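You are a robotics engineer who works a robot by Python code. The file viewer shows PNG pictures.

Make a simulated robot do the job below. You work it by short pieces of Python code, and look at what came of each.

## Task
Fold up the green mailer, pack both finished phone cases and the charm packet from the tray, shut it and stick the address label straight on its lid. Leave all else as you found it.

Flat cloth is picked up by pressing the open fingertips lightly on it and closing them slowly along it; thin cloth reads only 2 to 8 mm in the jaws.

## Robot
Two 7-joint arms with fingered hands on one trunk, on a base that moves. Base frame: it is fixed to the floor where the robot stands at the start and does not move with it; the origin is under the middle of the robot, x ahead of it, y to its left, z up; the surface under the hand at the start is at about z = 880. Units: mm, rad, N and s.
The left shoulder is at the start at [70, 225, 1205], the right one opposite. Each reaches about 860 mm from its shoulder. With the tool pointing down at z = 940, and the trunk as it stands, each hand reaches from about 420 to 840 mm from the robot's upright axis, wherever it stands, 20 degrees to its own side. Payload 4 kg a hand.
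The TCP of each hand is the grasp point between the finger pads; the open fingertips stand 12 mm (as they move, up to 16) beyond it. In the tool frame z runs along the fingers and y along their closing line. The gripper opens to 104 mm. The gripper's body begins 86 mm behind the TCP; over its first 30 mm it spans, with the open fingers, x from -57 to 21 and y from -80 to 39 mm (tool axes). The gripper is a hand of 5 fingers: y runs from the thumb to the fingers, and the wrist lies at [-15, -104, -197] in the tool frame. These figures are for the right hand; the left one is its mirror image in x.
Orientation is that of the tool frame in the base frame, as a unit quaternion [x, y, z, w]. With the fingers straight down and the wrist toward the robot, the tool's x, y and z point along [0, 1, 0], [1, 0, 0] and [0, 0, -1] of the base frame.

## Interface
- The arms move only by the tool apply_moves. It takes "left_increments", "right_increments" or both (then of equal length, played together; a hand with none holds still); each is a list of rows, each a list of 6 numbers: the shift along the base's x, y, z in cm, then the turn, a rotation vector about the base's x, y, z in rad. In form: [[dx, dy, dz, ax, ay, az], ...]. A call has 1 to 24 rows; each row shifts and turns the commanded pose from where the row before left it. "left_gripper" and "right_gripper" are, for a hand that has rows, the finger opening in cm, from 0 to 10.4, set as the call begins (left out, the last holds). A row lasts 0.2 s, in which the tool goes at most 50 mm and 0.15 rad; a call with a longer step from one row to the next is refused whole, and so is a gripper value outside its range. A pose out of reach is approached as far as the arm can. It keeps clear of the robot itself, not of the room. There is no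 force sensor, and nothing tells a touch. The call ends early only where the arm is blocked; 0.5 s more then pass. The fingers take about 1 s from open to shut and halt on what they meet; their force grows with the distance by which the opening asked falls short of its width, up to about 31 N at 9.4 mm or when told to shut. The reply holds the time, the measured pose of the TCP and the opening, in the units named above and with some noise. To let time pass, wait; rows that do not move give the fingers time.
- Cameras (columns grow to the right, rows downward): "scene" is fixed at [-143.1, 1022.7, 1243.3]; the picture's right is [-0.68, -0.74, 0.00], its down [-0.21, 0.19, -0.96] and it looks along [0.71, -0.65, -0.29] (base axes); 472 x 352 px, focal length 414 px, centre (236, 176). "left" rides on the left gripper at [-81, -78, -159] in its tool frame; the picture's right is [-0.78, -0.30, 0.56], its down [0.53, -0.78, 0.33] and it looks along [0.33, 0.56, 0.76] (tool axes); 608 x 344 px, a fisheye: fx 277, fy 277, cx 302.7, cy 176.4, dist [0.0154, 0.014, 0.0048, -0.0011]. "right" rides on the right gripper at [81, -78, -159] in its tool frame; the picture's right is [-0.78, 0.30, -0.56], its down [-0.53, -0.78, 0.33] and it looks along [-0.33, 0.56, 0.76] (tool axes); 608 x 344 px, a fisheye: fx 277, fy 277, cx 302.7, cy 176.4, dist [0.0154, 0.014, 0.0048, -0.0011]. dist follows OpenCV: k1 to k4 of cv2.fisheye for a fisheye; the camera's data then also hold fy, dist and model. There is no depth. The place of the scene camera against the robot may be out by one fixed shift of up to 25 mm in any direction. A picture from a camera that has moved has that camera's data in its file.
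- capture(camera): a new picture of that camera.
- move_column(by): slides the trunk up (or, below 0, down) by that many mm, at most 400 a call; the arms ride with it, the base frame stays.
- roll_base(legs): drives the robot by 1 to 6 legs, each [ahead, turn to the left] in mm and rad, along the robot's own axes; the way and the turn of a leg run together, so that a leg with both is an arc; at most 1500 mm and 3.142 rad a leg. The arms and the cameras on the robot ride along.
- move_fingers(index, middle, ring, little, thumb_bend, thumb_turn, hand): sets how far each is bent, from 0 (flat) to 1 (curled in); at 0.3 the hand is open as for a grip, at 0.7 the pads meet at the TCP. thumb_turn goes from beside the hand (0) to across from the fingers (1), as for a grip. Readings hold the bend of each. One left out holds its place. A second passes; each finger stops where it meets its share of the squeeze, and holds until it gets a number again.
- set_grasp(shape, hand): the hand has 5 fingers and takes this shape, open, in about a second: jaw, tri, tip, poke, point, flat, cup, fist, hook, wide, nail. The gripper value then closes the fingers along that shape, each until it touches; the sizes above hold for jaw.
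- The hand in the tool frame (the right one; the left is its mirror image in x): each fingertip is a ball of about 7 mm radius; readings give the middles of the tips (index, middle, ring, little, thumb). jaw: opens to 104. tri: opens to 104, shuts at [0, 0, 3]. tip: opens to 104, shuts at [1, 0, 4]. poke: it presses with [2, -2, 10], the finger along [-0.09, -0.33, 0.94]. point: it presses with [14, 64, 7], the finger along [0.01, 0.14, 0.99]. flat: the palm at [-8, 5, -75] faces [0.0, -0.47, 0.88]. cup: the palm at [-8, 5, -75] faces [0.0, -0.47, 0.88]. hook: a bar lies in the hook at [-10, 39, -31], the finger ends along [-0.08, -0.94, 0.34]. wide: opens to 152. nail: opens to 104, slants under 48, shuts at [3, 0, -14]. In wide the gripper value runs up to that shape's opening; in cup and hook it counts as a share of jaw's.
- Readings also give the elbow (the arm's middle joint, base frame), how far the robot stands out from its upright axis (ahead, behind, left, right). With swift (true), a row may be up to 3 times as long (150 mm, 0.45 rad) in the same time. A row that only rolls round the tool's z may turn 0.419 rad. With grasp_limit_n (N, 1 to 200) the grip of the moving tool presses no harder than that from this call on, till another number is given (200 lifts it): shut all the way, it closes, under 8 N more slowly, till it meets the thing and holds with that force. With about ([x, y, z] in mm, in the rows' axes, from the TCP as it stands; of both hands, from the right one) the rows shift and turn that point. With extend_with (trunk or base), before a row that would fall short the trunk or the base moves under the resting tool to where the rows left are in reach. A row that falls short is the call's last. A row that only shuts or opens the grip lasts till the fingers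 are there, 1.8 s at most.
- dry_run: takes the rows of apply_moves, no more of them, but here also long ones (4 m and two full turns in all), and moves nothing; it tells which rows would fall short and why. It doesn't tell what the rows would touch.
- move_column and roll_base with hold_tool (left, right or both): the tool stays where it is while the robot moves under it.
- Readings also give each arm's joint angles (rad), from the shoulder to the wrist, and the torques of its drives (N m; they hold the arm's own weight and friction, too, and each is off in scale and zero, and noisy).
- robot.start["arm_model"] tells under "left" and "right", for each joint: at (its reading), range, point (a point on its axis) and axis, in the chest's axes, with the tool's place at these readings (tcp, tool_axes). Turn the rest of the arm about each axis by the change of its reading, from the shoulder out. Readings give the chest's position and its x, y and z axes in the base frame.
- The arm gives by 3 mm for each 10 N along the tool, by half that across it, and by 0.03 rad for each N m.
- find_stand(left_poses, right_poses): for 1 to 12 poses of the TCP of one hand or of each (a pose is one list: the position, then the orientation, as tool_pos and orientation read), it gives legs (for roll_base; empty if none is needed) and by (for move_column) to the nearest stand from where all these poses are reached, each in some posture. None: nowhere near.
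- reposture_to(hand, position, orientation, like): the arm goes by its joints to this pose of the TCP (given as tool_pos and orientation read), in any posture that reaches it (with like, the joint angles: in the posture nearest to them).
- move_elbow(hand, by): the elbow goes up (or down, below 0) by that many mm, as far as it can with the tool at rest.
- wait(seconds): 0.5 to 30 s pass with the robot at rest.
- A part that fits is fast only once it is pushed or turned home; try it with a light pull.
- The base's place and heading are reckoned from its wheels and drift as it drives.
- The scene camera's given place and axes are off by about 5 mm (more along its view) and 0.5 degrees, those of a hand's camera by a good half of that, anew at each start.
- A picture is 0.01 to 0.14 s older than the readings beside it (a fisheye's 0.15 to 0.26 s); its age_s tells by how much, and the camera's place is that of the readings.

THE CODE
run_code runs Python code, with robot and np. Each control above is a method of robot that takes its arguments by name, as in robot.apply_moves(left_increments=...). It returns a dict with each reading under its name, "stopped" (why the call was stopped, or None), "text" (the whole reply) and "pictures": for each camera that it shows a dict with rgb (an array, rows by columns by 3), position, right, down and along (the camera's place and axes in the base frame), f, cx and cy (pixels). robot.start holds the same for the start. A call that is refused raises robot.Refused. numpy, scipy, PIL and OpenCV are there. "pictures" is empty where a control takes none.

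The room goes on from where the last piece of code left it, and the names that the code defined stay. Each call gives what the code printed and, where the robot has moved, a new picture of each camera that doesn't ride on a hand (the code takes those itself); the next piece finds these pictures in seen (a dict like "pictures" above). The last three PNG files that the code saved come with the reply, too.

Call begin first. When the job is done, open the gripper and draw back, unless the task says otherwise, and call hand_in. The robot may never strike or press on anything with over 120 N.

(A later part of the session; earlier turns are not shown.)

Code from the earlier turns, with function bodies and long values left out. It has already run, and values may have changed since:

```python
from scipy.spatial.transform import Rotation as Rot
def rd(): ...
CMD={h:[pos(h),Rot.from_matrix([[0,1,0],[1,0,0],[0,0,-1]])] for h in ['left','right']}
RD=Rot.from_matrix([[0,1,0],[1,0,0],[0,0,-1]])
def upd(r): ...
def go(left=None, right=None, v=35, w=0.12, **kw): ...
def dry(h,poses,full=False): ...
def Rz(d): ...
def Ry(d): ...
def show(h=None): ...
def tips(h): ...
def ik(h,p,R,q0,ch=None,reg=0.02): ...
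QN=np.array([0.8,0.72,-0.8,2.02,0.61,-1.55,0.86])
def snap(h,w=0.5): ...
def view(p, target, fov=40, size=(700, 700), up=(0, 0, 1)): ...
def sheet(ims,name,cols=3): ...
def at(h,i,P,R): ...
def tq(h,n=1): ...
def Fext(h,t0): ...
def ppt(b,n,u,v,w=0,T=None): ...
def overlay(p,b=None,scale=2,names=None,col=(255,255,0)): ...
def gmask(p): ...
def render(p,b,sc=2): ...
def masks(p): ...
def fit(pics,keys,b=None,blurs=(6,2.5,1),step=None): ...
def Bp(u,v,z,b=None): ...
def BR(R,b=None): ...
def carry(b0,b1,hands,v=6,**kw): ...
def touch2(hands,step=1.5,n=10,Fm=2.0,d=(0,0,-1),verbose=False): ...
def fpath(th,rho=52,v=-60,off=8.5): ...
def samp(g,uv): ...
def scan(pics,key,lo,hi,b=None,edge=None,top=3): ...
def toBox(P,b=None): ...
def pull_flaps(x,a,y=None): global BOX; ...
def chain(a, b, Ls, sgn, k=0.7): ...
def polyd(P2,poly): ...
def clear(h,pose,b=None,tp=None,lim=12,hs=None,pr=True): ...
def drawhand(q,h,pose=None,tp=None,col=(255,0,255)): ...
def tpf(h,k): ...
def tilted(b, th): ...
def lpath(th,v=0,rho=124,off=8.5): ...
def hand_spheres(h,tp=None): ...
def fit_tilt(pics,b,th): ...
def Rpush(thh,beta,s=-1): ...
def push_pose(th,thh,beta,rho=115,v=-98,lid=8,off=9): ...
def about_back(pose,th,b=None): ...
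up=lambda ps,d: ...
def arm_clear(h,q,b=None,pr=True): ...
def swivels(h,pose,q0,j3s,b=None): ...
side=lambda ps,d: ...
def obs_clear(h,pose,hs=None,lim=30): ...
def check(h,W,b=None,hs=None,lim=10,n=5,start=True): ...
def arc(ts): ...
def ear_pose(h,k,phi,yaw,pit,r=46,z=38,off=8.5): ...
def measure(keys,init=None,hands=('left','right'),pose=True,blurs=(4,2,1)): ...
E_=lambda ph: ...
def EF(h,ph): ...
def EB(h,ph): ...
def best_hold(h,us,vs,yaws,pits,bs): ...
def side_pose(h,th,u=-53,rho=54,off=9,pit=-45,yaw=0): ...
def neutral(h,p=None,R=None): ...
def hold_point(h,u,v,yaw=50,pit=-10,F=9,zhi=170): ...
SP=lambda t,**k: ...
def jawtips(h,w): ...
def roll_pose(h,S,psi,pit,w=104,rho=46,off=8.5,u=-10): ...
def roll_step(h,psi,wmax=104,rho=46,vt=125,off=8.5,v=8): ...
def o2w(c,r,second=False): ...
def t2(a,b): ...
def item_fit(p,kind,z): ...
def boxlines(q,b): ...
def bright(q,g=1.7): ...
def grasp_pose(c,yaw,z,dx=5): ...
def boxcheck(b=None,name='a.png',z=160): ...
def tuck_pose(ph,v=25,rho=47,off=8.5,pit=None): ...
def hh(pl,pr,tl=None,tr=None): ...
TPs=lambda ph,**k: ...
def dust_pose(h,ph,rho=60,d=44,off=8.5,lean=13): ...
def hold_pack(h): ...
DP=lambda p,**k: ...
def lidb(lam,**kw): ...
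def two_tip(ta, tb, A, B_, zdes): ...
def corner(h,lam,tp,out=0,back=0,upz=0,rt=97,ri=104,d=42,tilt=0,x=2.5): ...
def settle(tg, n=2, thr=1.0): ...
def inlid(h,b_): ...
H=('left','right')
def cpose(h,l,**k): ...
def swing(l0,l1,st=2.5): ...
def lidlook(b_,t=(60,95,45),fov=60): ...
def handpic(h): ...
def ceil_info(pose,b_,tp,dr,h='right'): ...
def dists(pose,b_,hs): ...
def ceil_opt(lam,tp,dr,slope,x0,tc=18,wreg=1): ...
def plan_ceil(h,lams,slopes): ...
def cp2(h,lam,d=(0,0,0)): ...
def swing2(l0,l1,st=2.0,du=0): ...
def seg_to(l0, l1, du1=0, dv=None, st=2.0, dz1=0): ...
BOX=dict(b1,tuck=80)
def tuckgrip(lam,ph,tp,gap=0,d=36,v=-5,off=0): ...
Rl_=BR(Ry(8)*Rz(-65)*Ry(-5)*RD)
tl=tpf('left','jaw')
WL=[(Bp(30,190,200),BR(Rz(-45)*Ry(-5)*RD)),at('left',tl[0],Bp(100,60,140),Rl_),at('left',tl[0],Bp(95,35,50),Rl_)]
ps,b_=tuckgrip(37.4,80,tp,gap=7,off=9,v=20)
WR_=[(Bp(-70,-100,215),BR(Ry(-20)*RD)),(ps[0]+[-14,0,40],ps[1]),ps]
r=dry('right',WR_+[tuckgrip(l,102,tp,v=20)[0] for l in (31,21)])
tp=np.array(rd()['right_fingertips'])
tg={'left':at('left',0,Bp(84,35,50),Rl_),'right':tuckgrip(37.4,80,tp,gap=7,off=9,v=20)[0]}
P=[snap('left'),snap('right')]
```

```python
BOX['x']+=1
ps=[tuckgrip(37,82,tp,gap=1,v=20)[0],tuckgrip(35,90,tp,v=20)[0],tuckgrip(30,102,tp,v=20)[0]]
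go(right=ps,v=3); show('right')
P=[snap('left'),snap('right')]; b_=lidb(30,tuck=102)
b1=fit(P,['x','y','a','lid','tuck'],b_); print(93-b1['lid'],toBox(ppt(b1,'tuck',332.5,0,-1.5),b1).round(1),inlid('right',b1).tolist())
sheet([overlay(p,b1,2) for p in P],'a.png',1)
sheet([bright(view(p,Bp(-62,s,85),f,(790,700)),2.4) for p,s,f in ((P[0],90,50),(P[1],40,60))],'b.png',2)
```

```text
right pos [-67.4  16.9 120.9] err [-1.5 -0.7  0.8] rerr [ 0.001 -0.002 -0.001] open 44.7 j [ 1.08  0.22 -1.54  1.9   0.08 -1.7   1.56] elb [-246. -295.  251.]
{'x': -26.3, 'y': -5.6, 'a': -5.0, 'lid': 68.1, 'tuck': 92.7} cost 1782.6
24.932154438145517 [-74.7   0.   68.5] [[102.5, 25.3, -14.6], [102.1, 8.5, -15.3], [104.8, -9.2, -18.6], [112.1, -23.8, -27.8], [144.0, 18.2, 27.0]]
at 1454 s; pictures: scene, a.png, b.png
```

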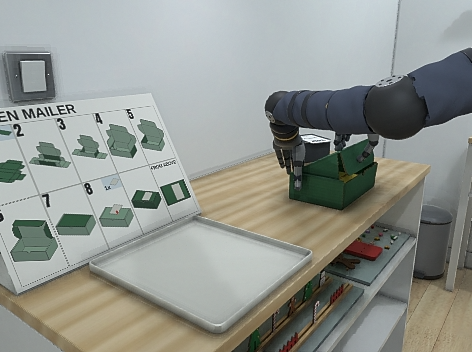

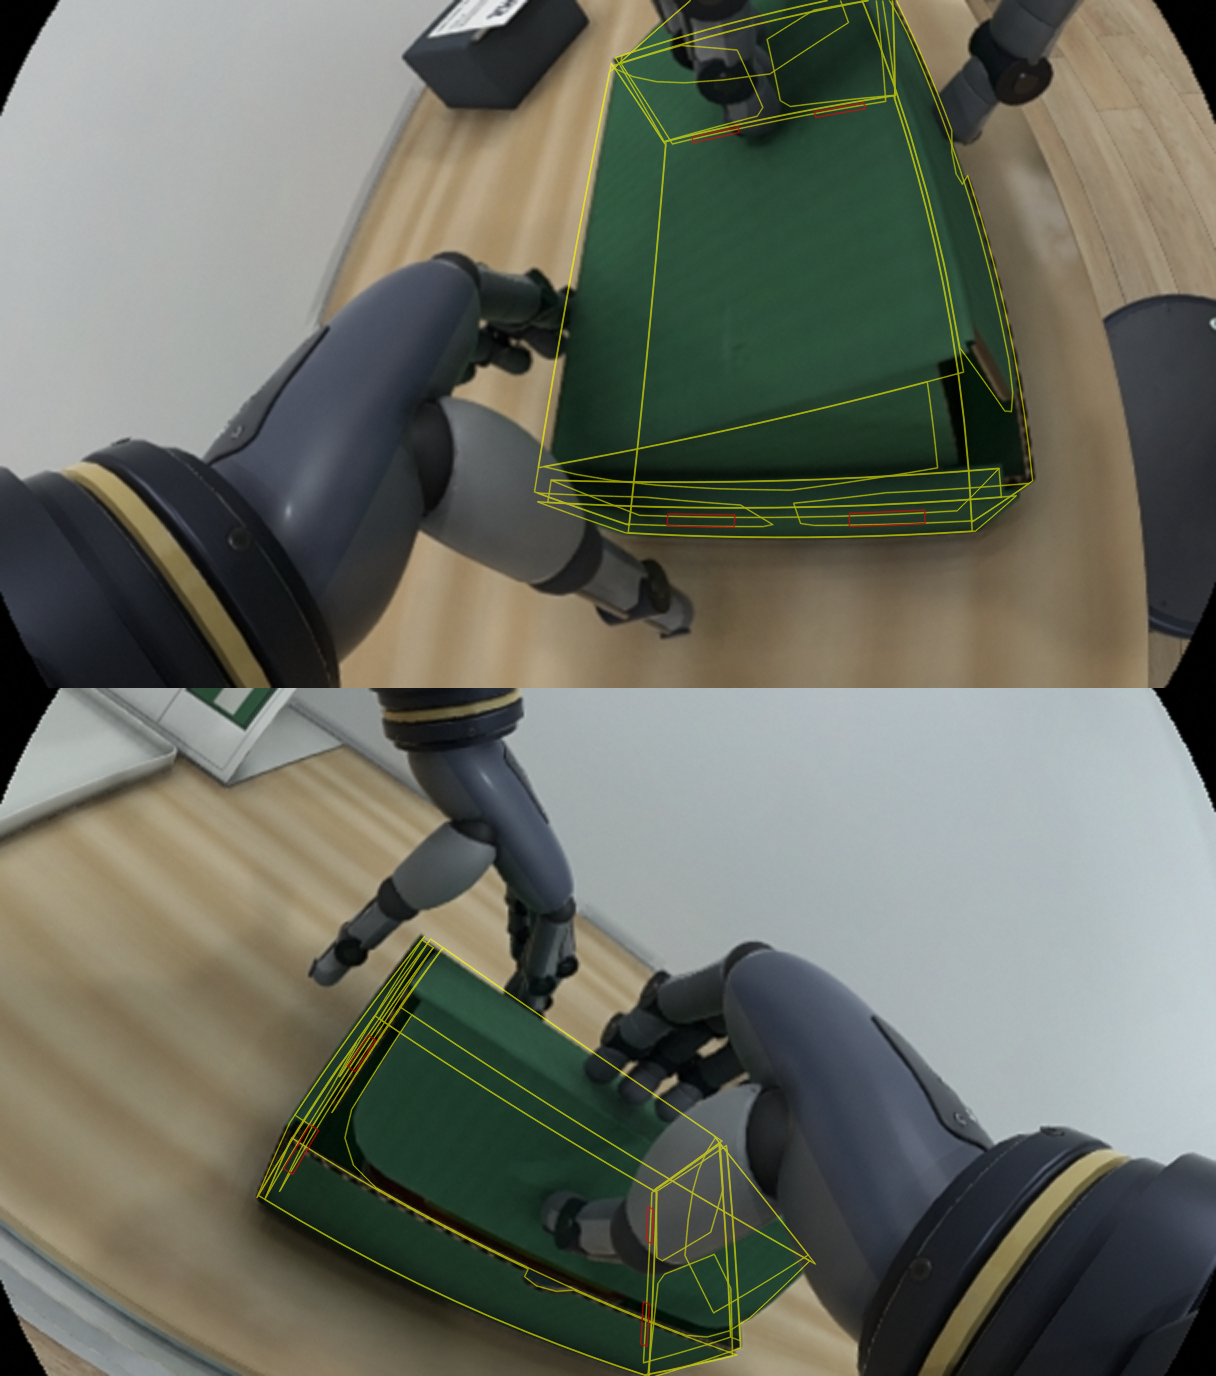

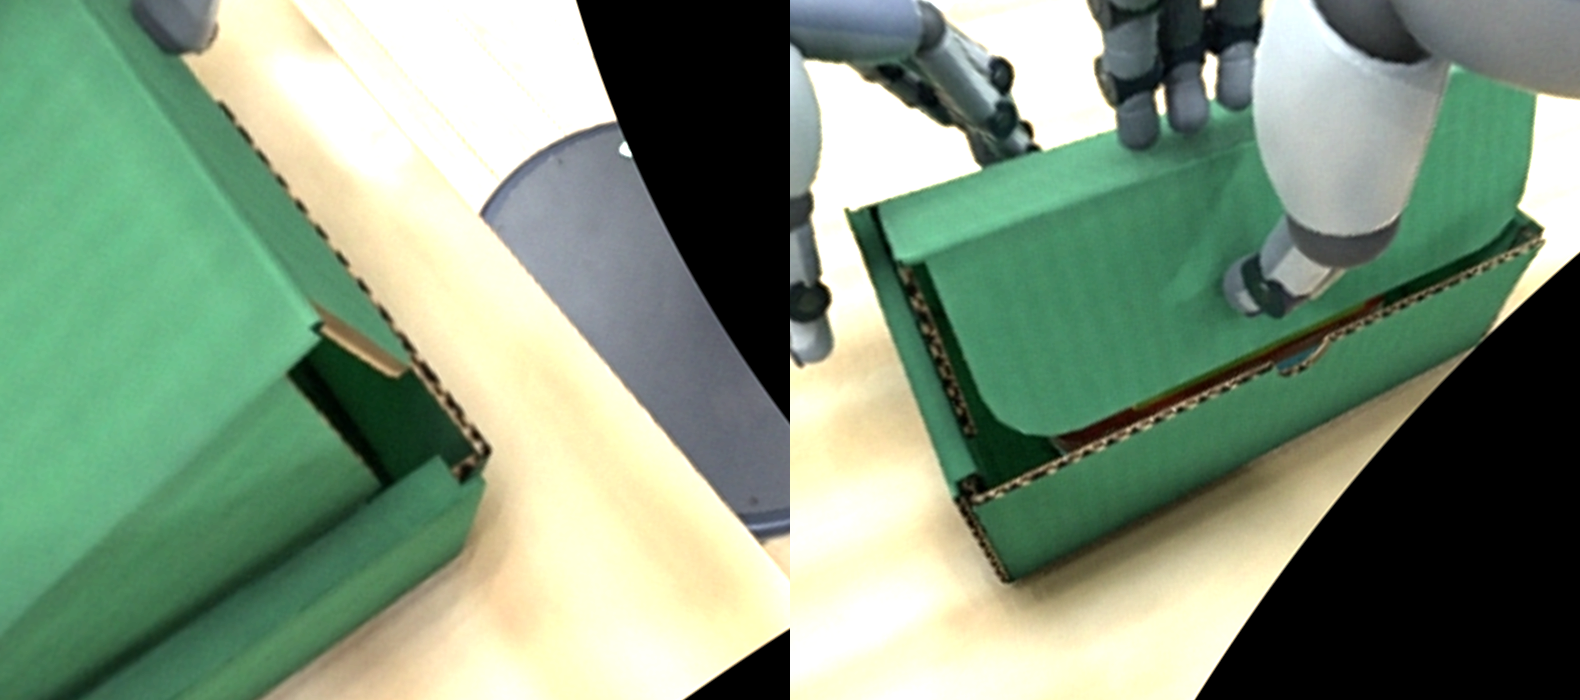

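```python
b0=dict(b1,B=91,lid=180-91-27,tuck=96)
b1=fit(P,['x','y','a','B','lid'],b0); b1['tuck']=scan(P[1:],'tuck',85,110,b1); print(180-b1['B']-b1['lid'],toBox(ppt(b1,'tuck',332.5,0,-1.5),b1).round(1),inlid('right',b1).tolist())
print(toBox(tips('left')[0],b1),rd()['left_fingertips'][0])
go(right=(CMD['right'][0]+Rz(BOX['a']).apply([5,0,0]),None),v=2); 
P=[snap('left'),snap('right')]
b1=fit(P,['x','y','a','B','lid'],b1); b1['tuck']=scan(P[1:],'tuck',85,115,b1); print(180-b1['B']-b1['lid'],toBox(ppt(b1,'tuck',332.5,0,-1.5),b1).round(1),inlid('right',b1).tolist())
sheet([overlay(p,b1,2) for p in P],'a.png',1)
sheet([bright(view(p,Bp(-62,s,85),f,(790,700)),2.4) for p,s,f in ((P[0],90,50),(P[1],40,60))],'b.png',2)
```

```text
{'x': -25.3, 'y': -5.5, 'a': -4.7, 'B': 91.3, 'lid': 63.6} cost 1473.4
tuck per view [(103.5, 0.57)] joint 103.5
25.12332443627065 [-68.6   0.   65.4] [[98.7, 25.2, -15.9], [98.4, 8.4, -16.6], [101.2, -9.3, -19.9], [108.6, -23.9, -29.1], [140.1, 18.3, 25.8]]
[76.87869898 35.35387645 50.90915175] [-6.2, 58.6, 2.7]
{'x': -24.0, 'y': -6.3, 'a': -4.6, 'B': 91.6, 'lid': 58.5} cost 2027.7
tuck per view [(95.5, 0.47)] joint 95.5
29.982788852340946 [-76.7   0.   80.1] [[96.0, 27.4, -9.3], [95.8, 10.6, -10.0], [98.8, -7.1, -13.0], [106.9, -21.7, -21.6], [133.3, 21.1, 35.1]]
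at 1457 s; pictures: scene, a.png, b.png
```

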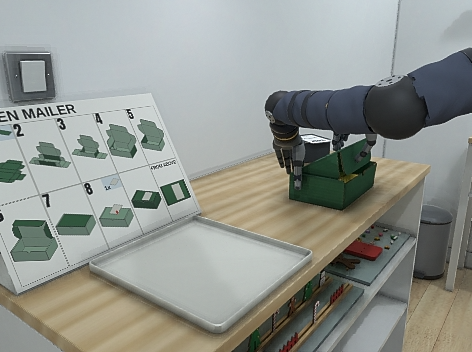

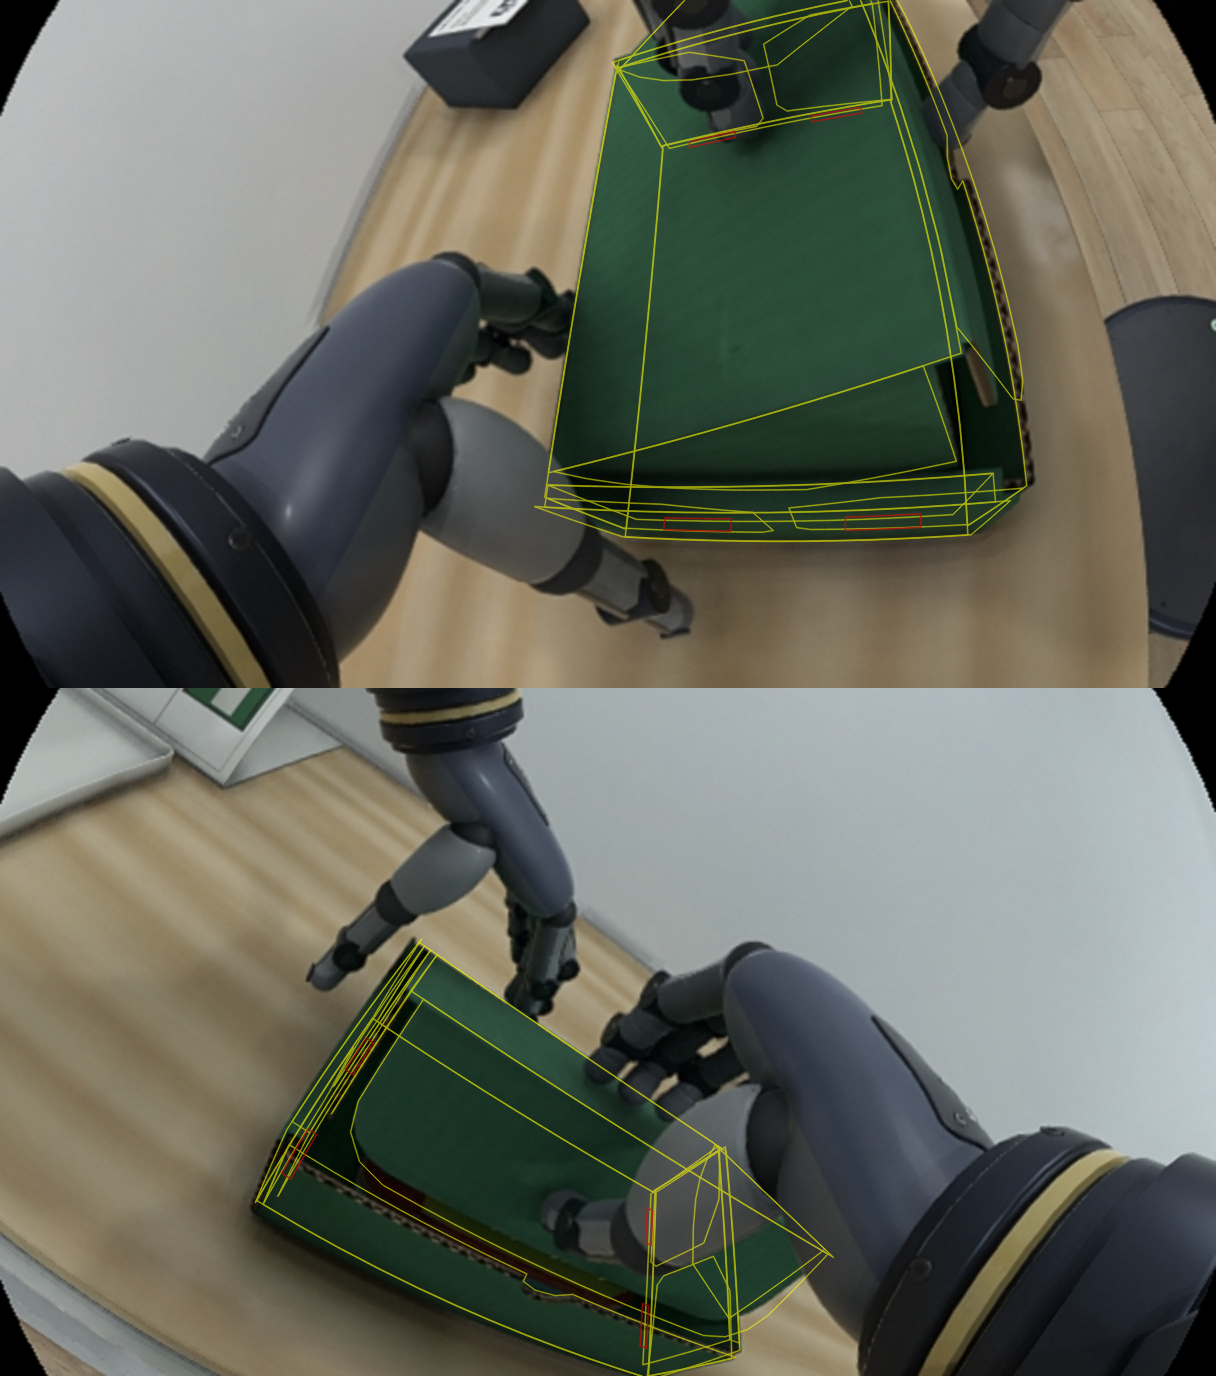

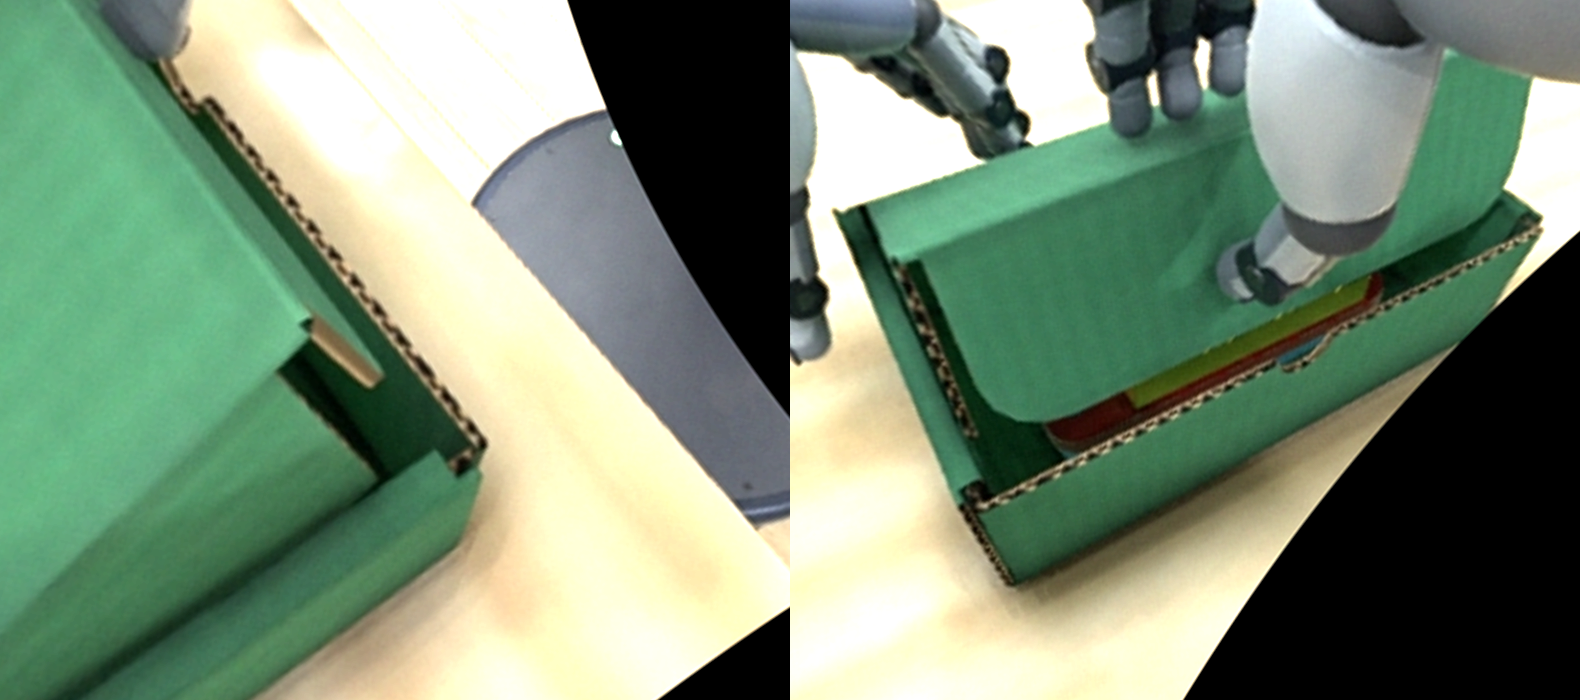

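```python
BOX=dict(BOX,x=-25.3,y=-5.8,a=-4.7,B=91,lid=180-91-28,tuck=105)
print(toBox(tips('right')).round(1))
z0=toBox(tips('right')[4])[2]
go(right=(CMD['right'][0]+[0,0,-7],None),v=2.5); go(right=(CMD['right'][0]+[-3,0,-(z0-7-81)],None),v=2.5)
P=[snap('left'),snap('right')]; print(toBox(tips('right')).round(1))
b1=fit(P,['x','y','a','B','lid'],lidb(20,tuck=100)); print(180-b1['B']-b1['lid'])
sheet([bright(view(p,Bp(-62,s,85),f,(790,700)),2.4) for p,s,f in ((P[0],90,50),(P[1],40,60))],'b.png',2)
```

```text
[[-10.2  27.1 124.8]
 [ -9.6  10.3 125.3]
 [-10.7  -7.5 129.5]
 [-13.5 -22.1 140.9]
 [-64.7  20.6 105. ]]
[[-13.2  25.9 105.3]
 [-11.9   9.7 106.1]
 [-17.8  -7.4 107. ]
 [-21.  -23.3 119.6]
 [-69.7  19.3  83.6]]
{'x': -26.4, 'y': -4.9, 'a': -3.0, 'B': 90.4, 'lid': 57.8} cost 974.0
31.76128756517255
at 1461 s; pictures: scene, b.png
```

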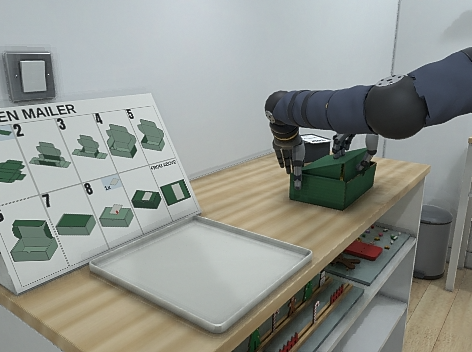

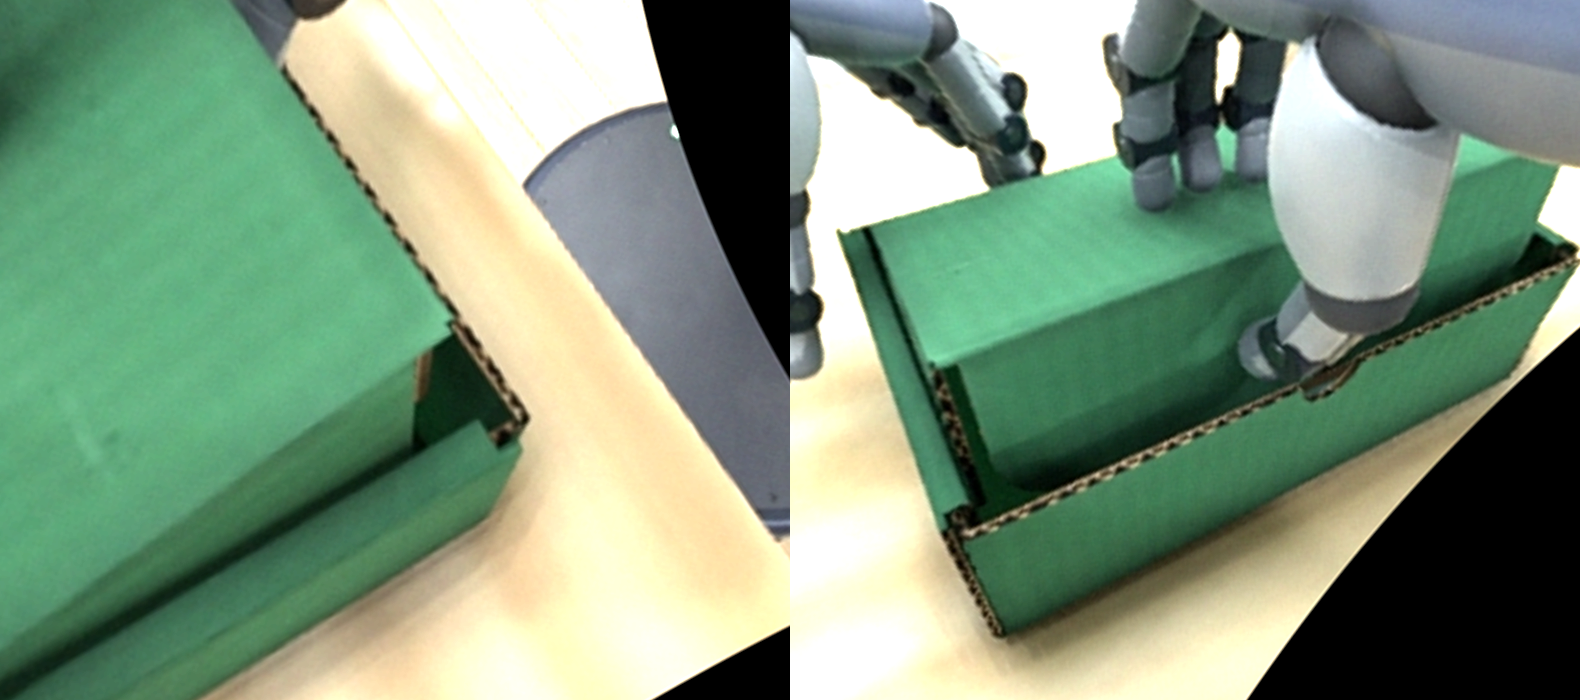

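```python
T0=tq('right')
go(right=(CMD['right'][0]+Rz(BOX['a']).apply([-27,0,0]),None),v=3); upd(robot.wait(seconds=0.5)); print(toBox(tips('right')).round(1))
z=toBox(tips('right')[:3])[:,2].min()
go(right=(CMD['right'][0]+[-2,0,-(z-84)],None),v=2.5)
P=[snap('left'),snap('right')]; print(toBox(tips('right')).round(1),Fext('right',T0).round(1))
sheet([bright(view(p,Bp(-62,s,65),f,(790,700)),2.4) for p,s,f in ((P[0],90,50),(P[1],40,70))],'b.png',2)
```

```text
[[-37.9  26.  102.8]
 [-37.6   9.1 102.4]
 [-37.8  -8.1 105.8]
 [-42.2 -23.2 117.5]
 [-93.7  19.5  81.5]]
[[-41.2  26.3  85.5]
 [-40.6   8.7  85.7]
 [-41.1  -7.8  88.5]
 [-45.4 -22.9 100.2]
 [-97.   19.7  64.3]] [ 3.7  0.5 -3.5]
at 1467 s; pictures: scene, b.png
```

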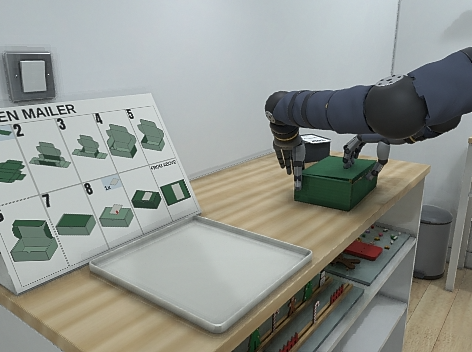

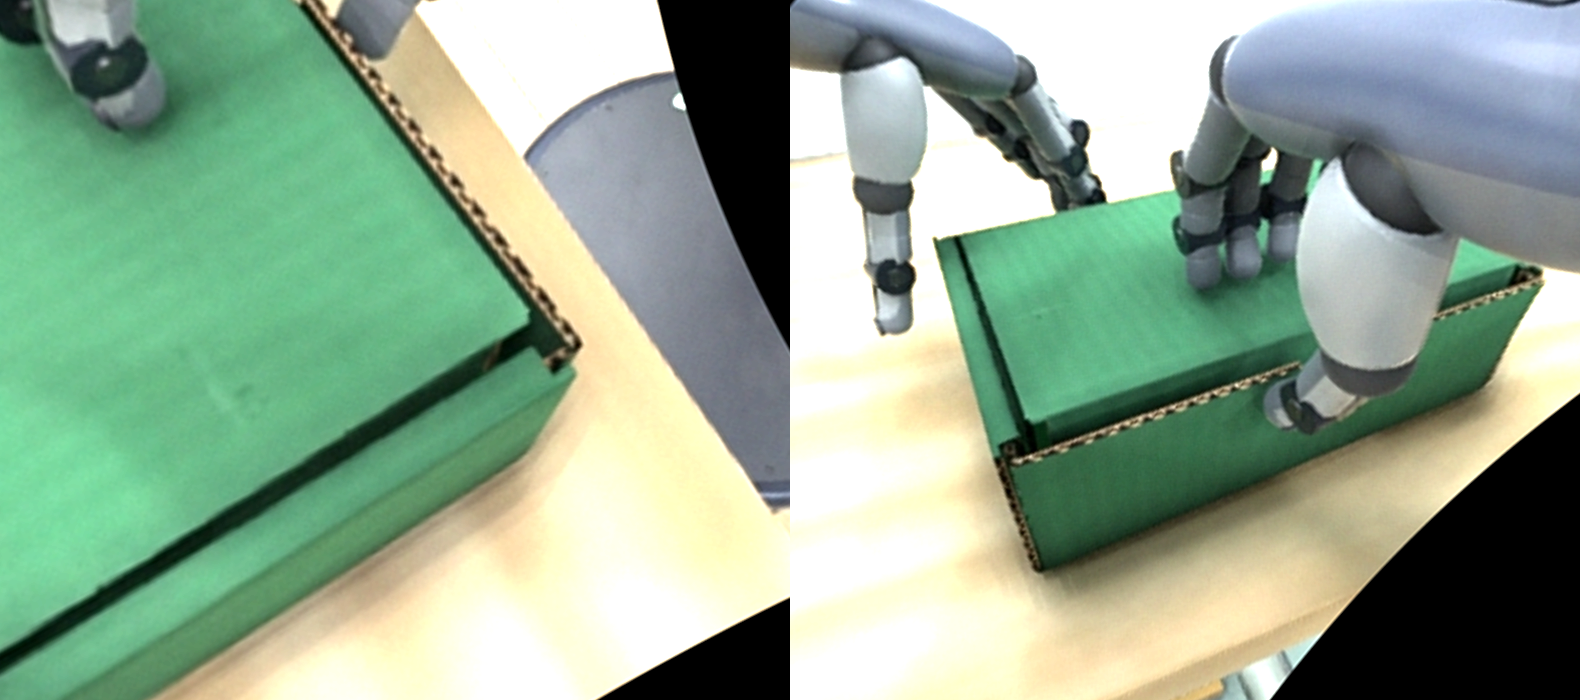

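```python
T0=touch2(('right',),step=1.5,n=11,Fm=7,verbose=True)
P=[snap('left'),snap('right')]; print(toBox(tips('right')).round(1))
sheet([bright(view(p,Bp(-62,s,65),f,(790,700)),2.4) for p,s,f in ((P[0],90,50),(P[1],40,70))],'b.png',2)
```

```text
right 62.6 [-0.6 -1.2  2. ] [-0.2 -2.1  0.2]
right 61.0 [-0.7 -1.8  1.9] [ 0.4 -1.2 -0.7]
right 59.6 [-0.4 -1.4  2. ] [ 0.3 -0.6 -0.4]
right 58.6 [-1.5 -1.3  2.5] [-0.4 -1.8 -0.1]
right 56.6 [ 0.2 -2.   2. ] [-0.5 -1.6 -0.4]
right 56.9 [-1.1 -1.   3.8] [-0.6 -1.8  1.4]
right 56.2 [-0.9 -1.1  4.8] [ 0.1 -1.7  3.9]
right 55.7 [-0.3 -1.   5.9] [-0.4 -2.9  6.3]
right 55.3 [-0.6 -1.   7.1] [-0.2 -2.5  7.9]
right contact: tips [77.6 76.6 80.5 92.1 55.3] err [-0.6 -1.   7.1] F [-0.2 -2.5  7.9]
[[-41.4  25.1  75.6]
 [-41.2   7.5  74.6]
 [-41.5  -9.   78.5]
 [-46.  -24.1  90.1]
 [-96.8  18.7  53.3]]
at 1478 s; pictures: scene, b.png
```

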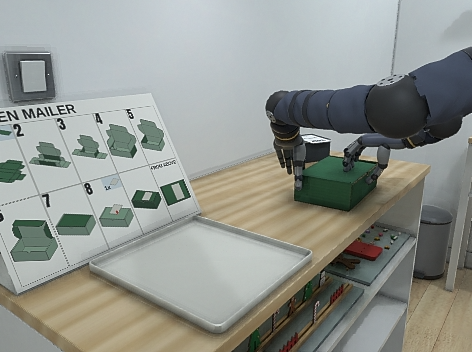

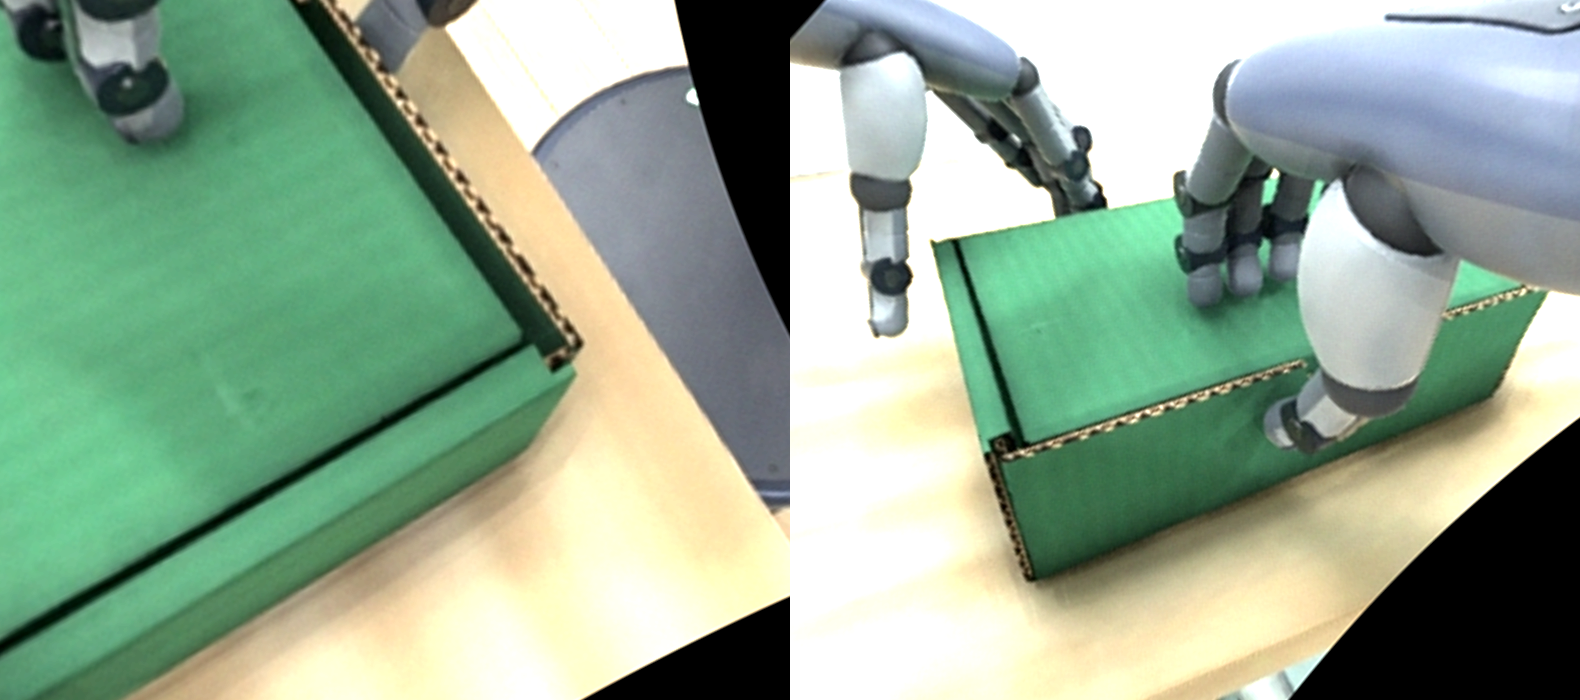

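```python
upd(robot.wait(seconds=3))
go(right=(CMD['right'][0]+[0,0,20],None),v=2); go(right=(CMD['right'][0]+[-5,0,30],None),v=8); upd(robot.wait(seconds=2))
P=[snap('left'),snap('right')]; print(toBox(tips('right')).round(1))
sheet([bright(view(p,Bp(-62,s,65),f,(790,700)),2.4) for p,s,f in ((P[0],90,50),(P[1],40,70))],'b.png',2)
```

```text
[[ -46.1   23.6  119. ]
 [ -45.9    6.   118. ]
 [ -46.1  -10.5  122. ]
 [ -50.5  -25.6  133.7]
 [-102.    17.2   97.8]]
at 1488 s; pictures: scene, b.png
```

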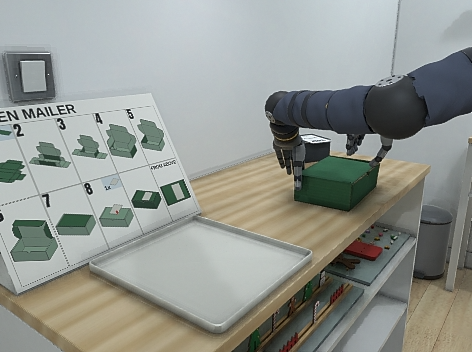

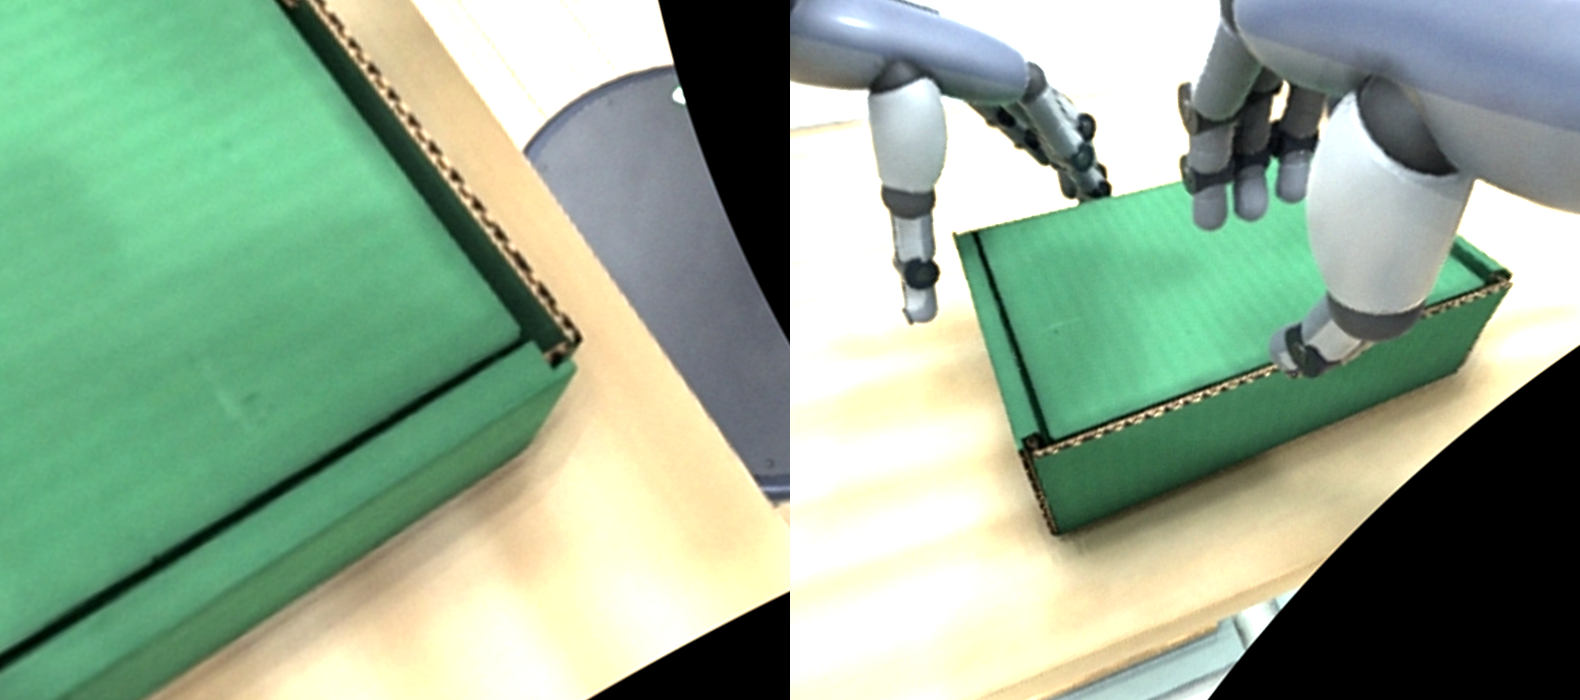

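```python
b=fit(P,['x','y','a'],dict(BOX,x=-34,B=88,lid=92,tuck=86,F=85)); BOX=b
print(toBox(tips('left')[0]).round(1))
R=CMD['right'][1]
go(right=[at('right',4,Bp(-95,32,85),R),at('right',4,Bp(-93,32,56.5),R)],v=6); upd(robot.wait(seconds=0.5)); print(toBox(tips('right')).round(1))
go(left=(CMD['left'][0]+Rz(BOX['a']).apply([82.5-toBox(tips('left')[0])[0],0,0]),None),v=3)
go(right=(CMD['right'][0]+Rz(BOX['a']).apply([10,0,0]),None),v=3)
T0=touch2(('right',),step=2,n=10,Fm=4,d=Rz(BOX['a']).apply([1,0,0]),verbose=True)
P=[snap('left'),snap('right')]; print(toBox(tips('right')).round(1),toBox(tips('left')[0]).round(1))
sheet([bright(view(p,Bp(-62,s,65),f,(790,700)),2.4) for p,s,f in ((P[0],90,50),(P[1],40,70))],'b.png',2)
```

```text
{'x': -36.4, 'y': -4.0, 'a': -1.4} cost 1197.1
[89.4 26.2 49.9]
[[-35.1  33.8  79.8]
 [-35.9  16.2  78.8]
 [-37.1  -0.2  82.8]
 [-42.3 -15.   94.5]
 [-91.3  30.6  58.6]]
right 59.2 [-0.9 -0.1 -0.3] [-0.7 -1.   0.8]
right 58.4 [-0.1  1.  -0.7] [-0.6 -0.6 -0. ]
right 58.4 [ 0.1 -0.8 -0.4] [-1.1 -0.3 -1.4]
right 59.9 [ 0.7 -1.6  0.6] [-2.   0.7 -0.6]
right 59.9 [-0.4 -0.3  0.8] [-3.4 -0.3 -0.7]
right 58.6 [-0.3 -0.   0.2] [-5.  -0.7 -0.1]
right contact: tips [79.8 78.8 82.7 94.4 58.6] err [-0.3 -0.   0.2] F [-5.  -0.7 -0.1]
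[[-14.1  35.   78.4]
 [-14.8  17.4  77.4]
 [-15.8   1.   81.4]
 [-20.9 -13.9  93.1]
 [-70.1  30.9  57.7]] [81.1 37.6 48.7]
at 1501 s; pictures: scene, b.png
```

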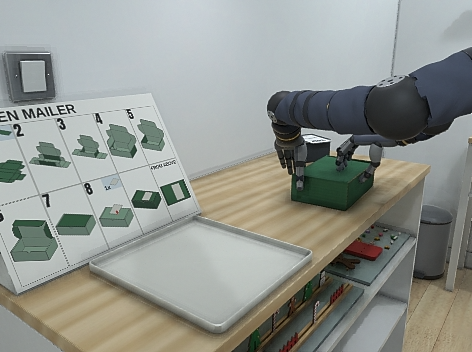

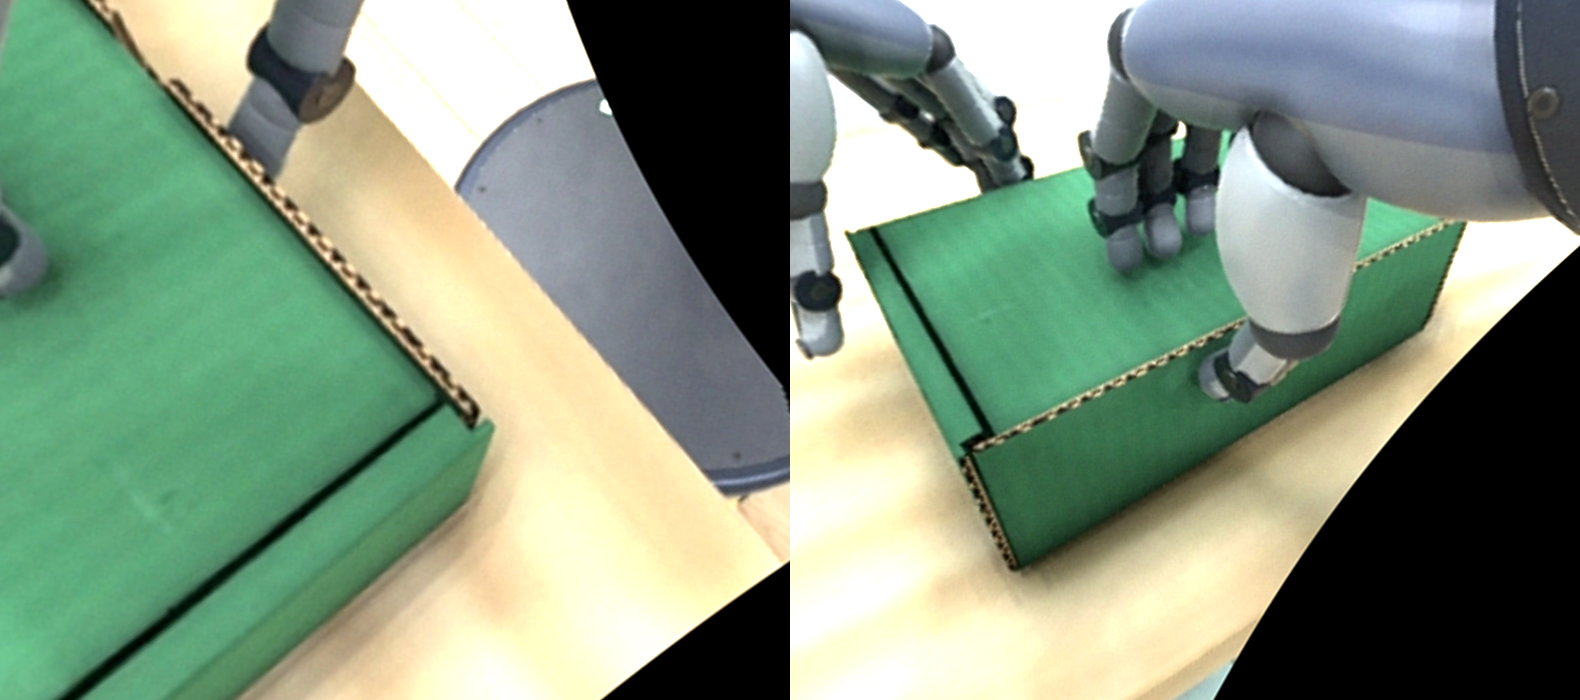

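```python
upd(robot.wait(seconds=2))
go(right=(CMD['right'][0]+Rz(BOX['a']).apply([-16,0,2]),None),v=2)
go(right=(CMD['right'][0]+[-8,0,45],None),left=(CMD['left'][0]+[8,0,0],None),v=8)
P=[snap('left'),snap('right')]
sheet([bright(view(p,Bp(-62,s,65),f,(790,700)),2.4) for p,s,f in ((P[0],90,50),(P[1],40,70))],'b.png',2)
WL=[(CMD['left'][0]+[5,10,90],None),(Bp(0,190,200),BR(Rz(-35)*Ry(0)*RD))]; WR_=[(CMD['right'][0]+[10,-40,60],None),(Bp(0,-190,200),BR(Rz(25)*RD))]
go(left=WL,right=WR_,v=25,right_gripper=10.4)
BOX=dict(BOX,x=-30,B=88,lid=92,tuck=87,F=86,DL=89,DR=89)
P=boxcheck(); b=fit(P,['x','y','a'],BOX)
sheet([overlay(bright(view(p,Bp(0,0,60,b),62,(790,700))),b,1,names=['lid','F','TL','TR']) for p in P],'a.png',2)
```

```text
{'x': -33.4, 'y': -0.9, 'a': 0.3} cost 1133.9
at 1514 s; pictures: scene, b.png, a.png
```

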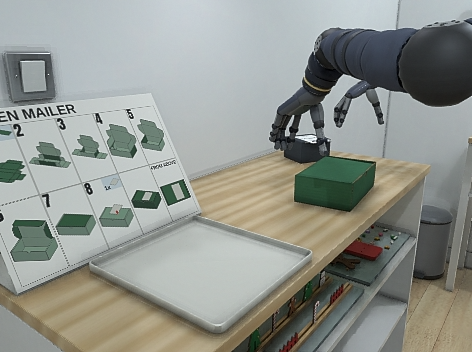

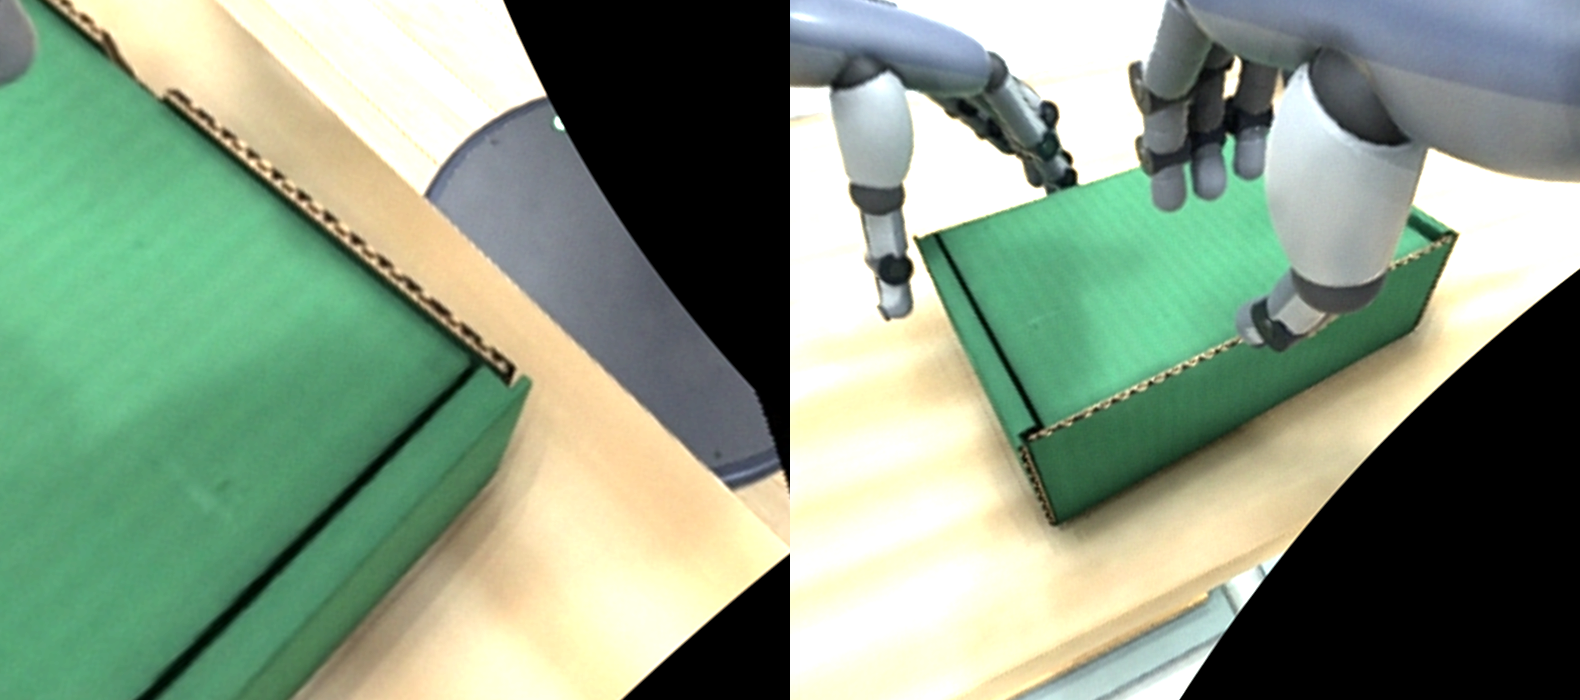

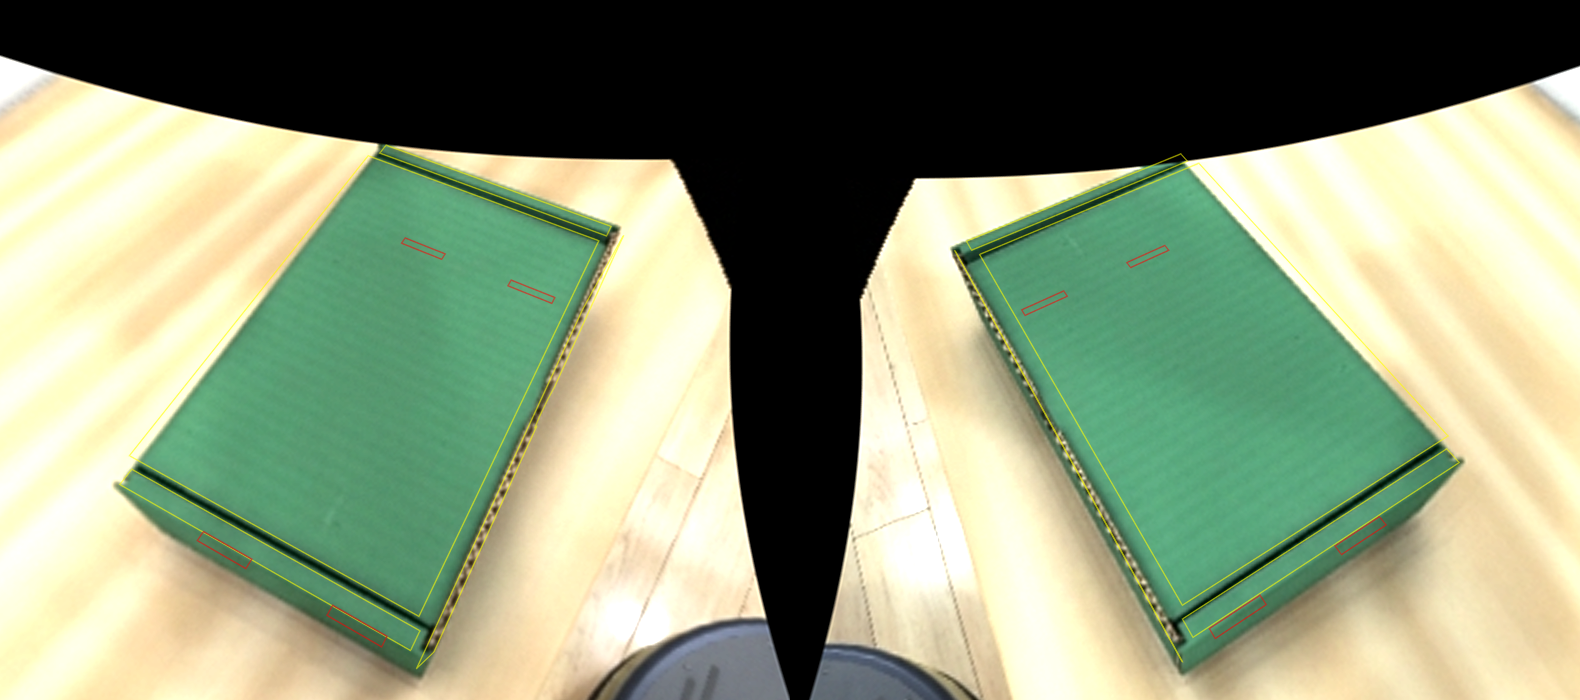

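```python
BOX=dict(b,B=91,lid=90.3,F=90,tuck=90)
def campose(h,C,target,roll=0):
    # tool pose that puts the hand camera at C looking at target, nearest to a fingers-down posture
    s=-1 if h=='left' else 1; c=np.array([81*s,-78,-159.]); a=np.array([-0.33*s,0.56,0.76]); a/=np.linalg.norm(a)
    A=np.array(target,float)-C; A/=np.linalg.norm(A); R0=Rz(np.degrees(np.arctan2(A[1],A[0]))+roll)*RD
    R=Rot.align_vectors([A],[R0.apply(a)])[0]*R0
    return (np.array(C,float)-R.apply(c),R)
pl=campose('left',np.array([20,330,330.]),[230,400,110],20)
pr=campose('right',np.array([10,-230,330.]),[150,-290,74],-10)
for h,p in (('left',pl),('right',pr)): print(p[0].round(),p[1].apply([0,0,1]).round(2)); check(h,[p],lim=30); dry(h,[p])
```

```text
[122. 375. 170.] [ 0.3  -0.32 -0.9 ]
   left 0 [(2, 'sheet', 'index3')]
every row is in reach
left fingertips at the last pose, as now bent (base frame): [[551.0, 558.0, 1057.0], [544.0, 572.0, 1049.0], [536.0, 587.0, 1046.0], [519.0, 602.0, 1057.0], [452.0, 498.0, 1033.0]]
[  68. -269.  148.] [ 0.07  0.36 -0.93]
   right 0 []
every row is in reach
right fingertips at the last pose, as now bent (base frame): [[676.0, -101.0, 1023.0], [676.0, -116.0, 1015.0], [675.0, -134.0, 1013.0], [672.0, -154.0, 1025.0], [559.0, -98.0, 1029.0]]
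at 1516 s; pictures: scene
```

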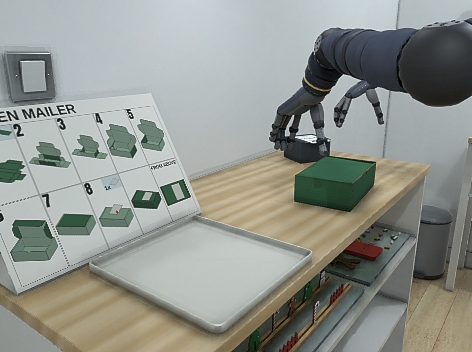

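```python
pl=(np.array([60,470,190.]),Ry(-25)*RD); pr=(np.array([70,-375,170.]),Ry(-3)*RD)
for h,p in (('left',pl),('right',pr)): check(h,[p],lim=30); r=dry(h,[p]); assert 'every row' in r['text']
go(left=pl,right=pr)
P=[snap('left'),snap('right')]
sheet([bright(view(P[0],[215,385,65],42,(790,700)),1.3),bright(view(P[1],[150,-290,70],42,(790,700)),1.2)],'a.png',2)
sheet(P,'b.png',2)
```

```text
left 0 []
every row is in reach
left fingertips at the last pose, as now bent (base frame): [[469.0, 615.0, 1087.0], [465.0, 632.0, 1087.0], [460.0, 648.0, 1091.0], [446.0, 660.0, 1107.0], [364.0, 592.0, 1038.0]]
   right 0 []
every row is in reach
right fingertips at the last pose, as now bent (base frame): [[702.0, -183.0, 1048.0], [709.0, -199.0, 1048.0], [713.0, -216.0, 1052.0], [714.0, -231.0, 1070.0], [591.0, -220.0, 1044.0]]
at 1523 s; pictures: scene, a.png, b.png
```

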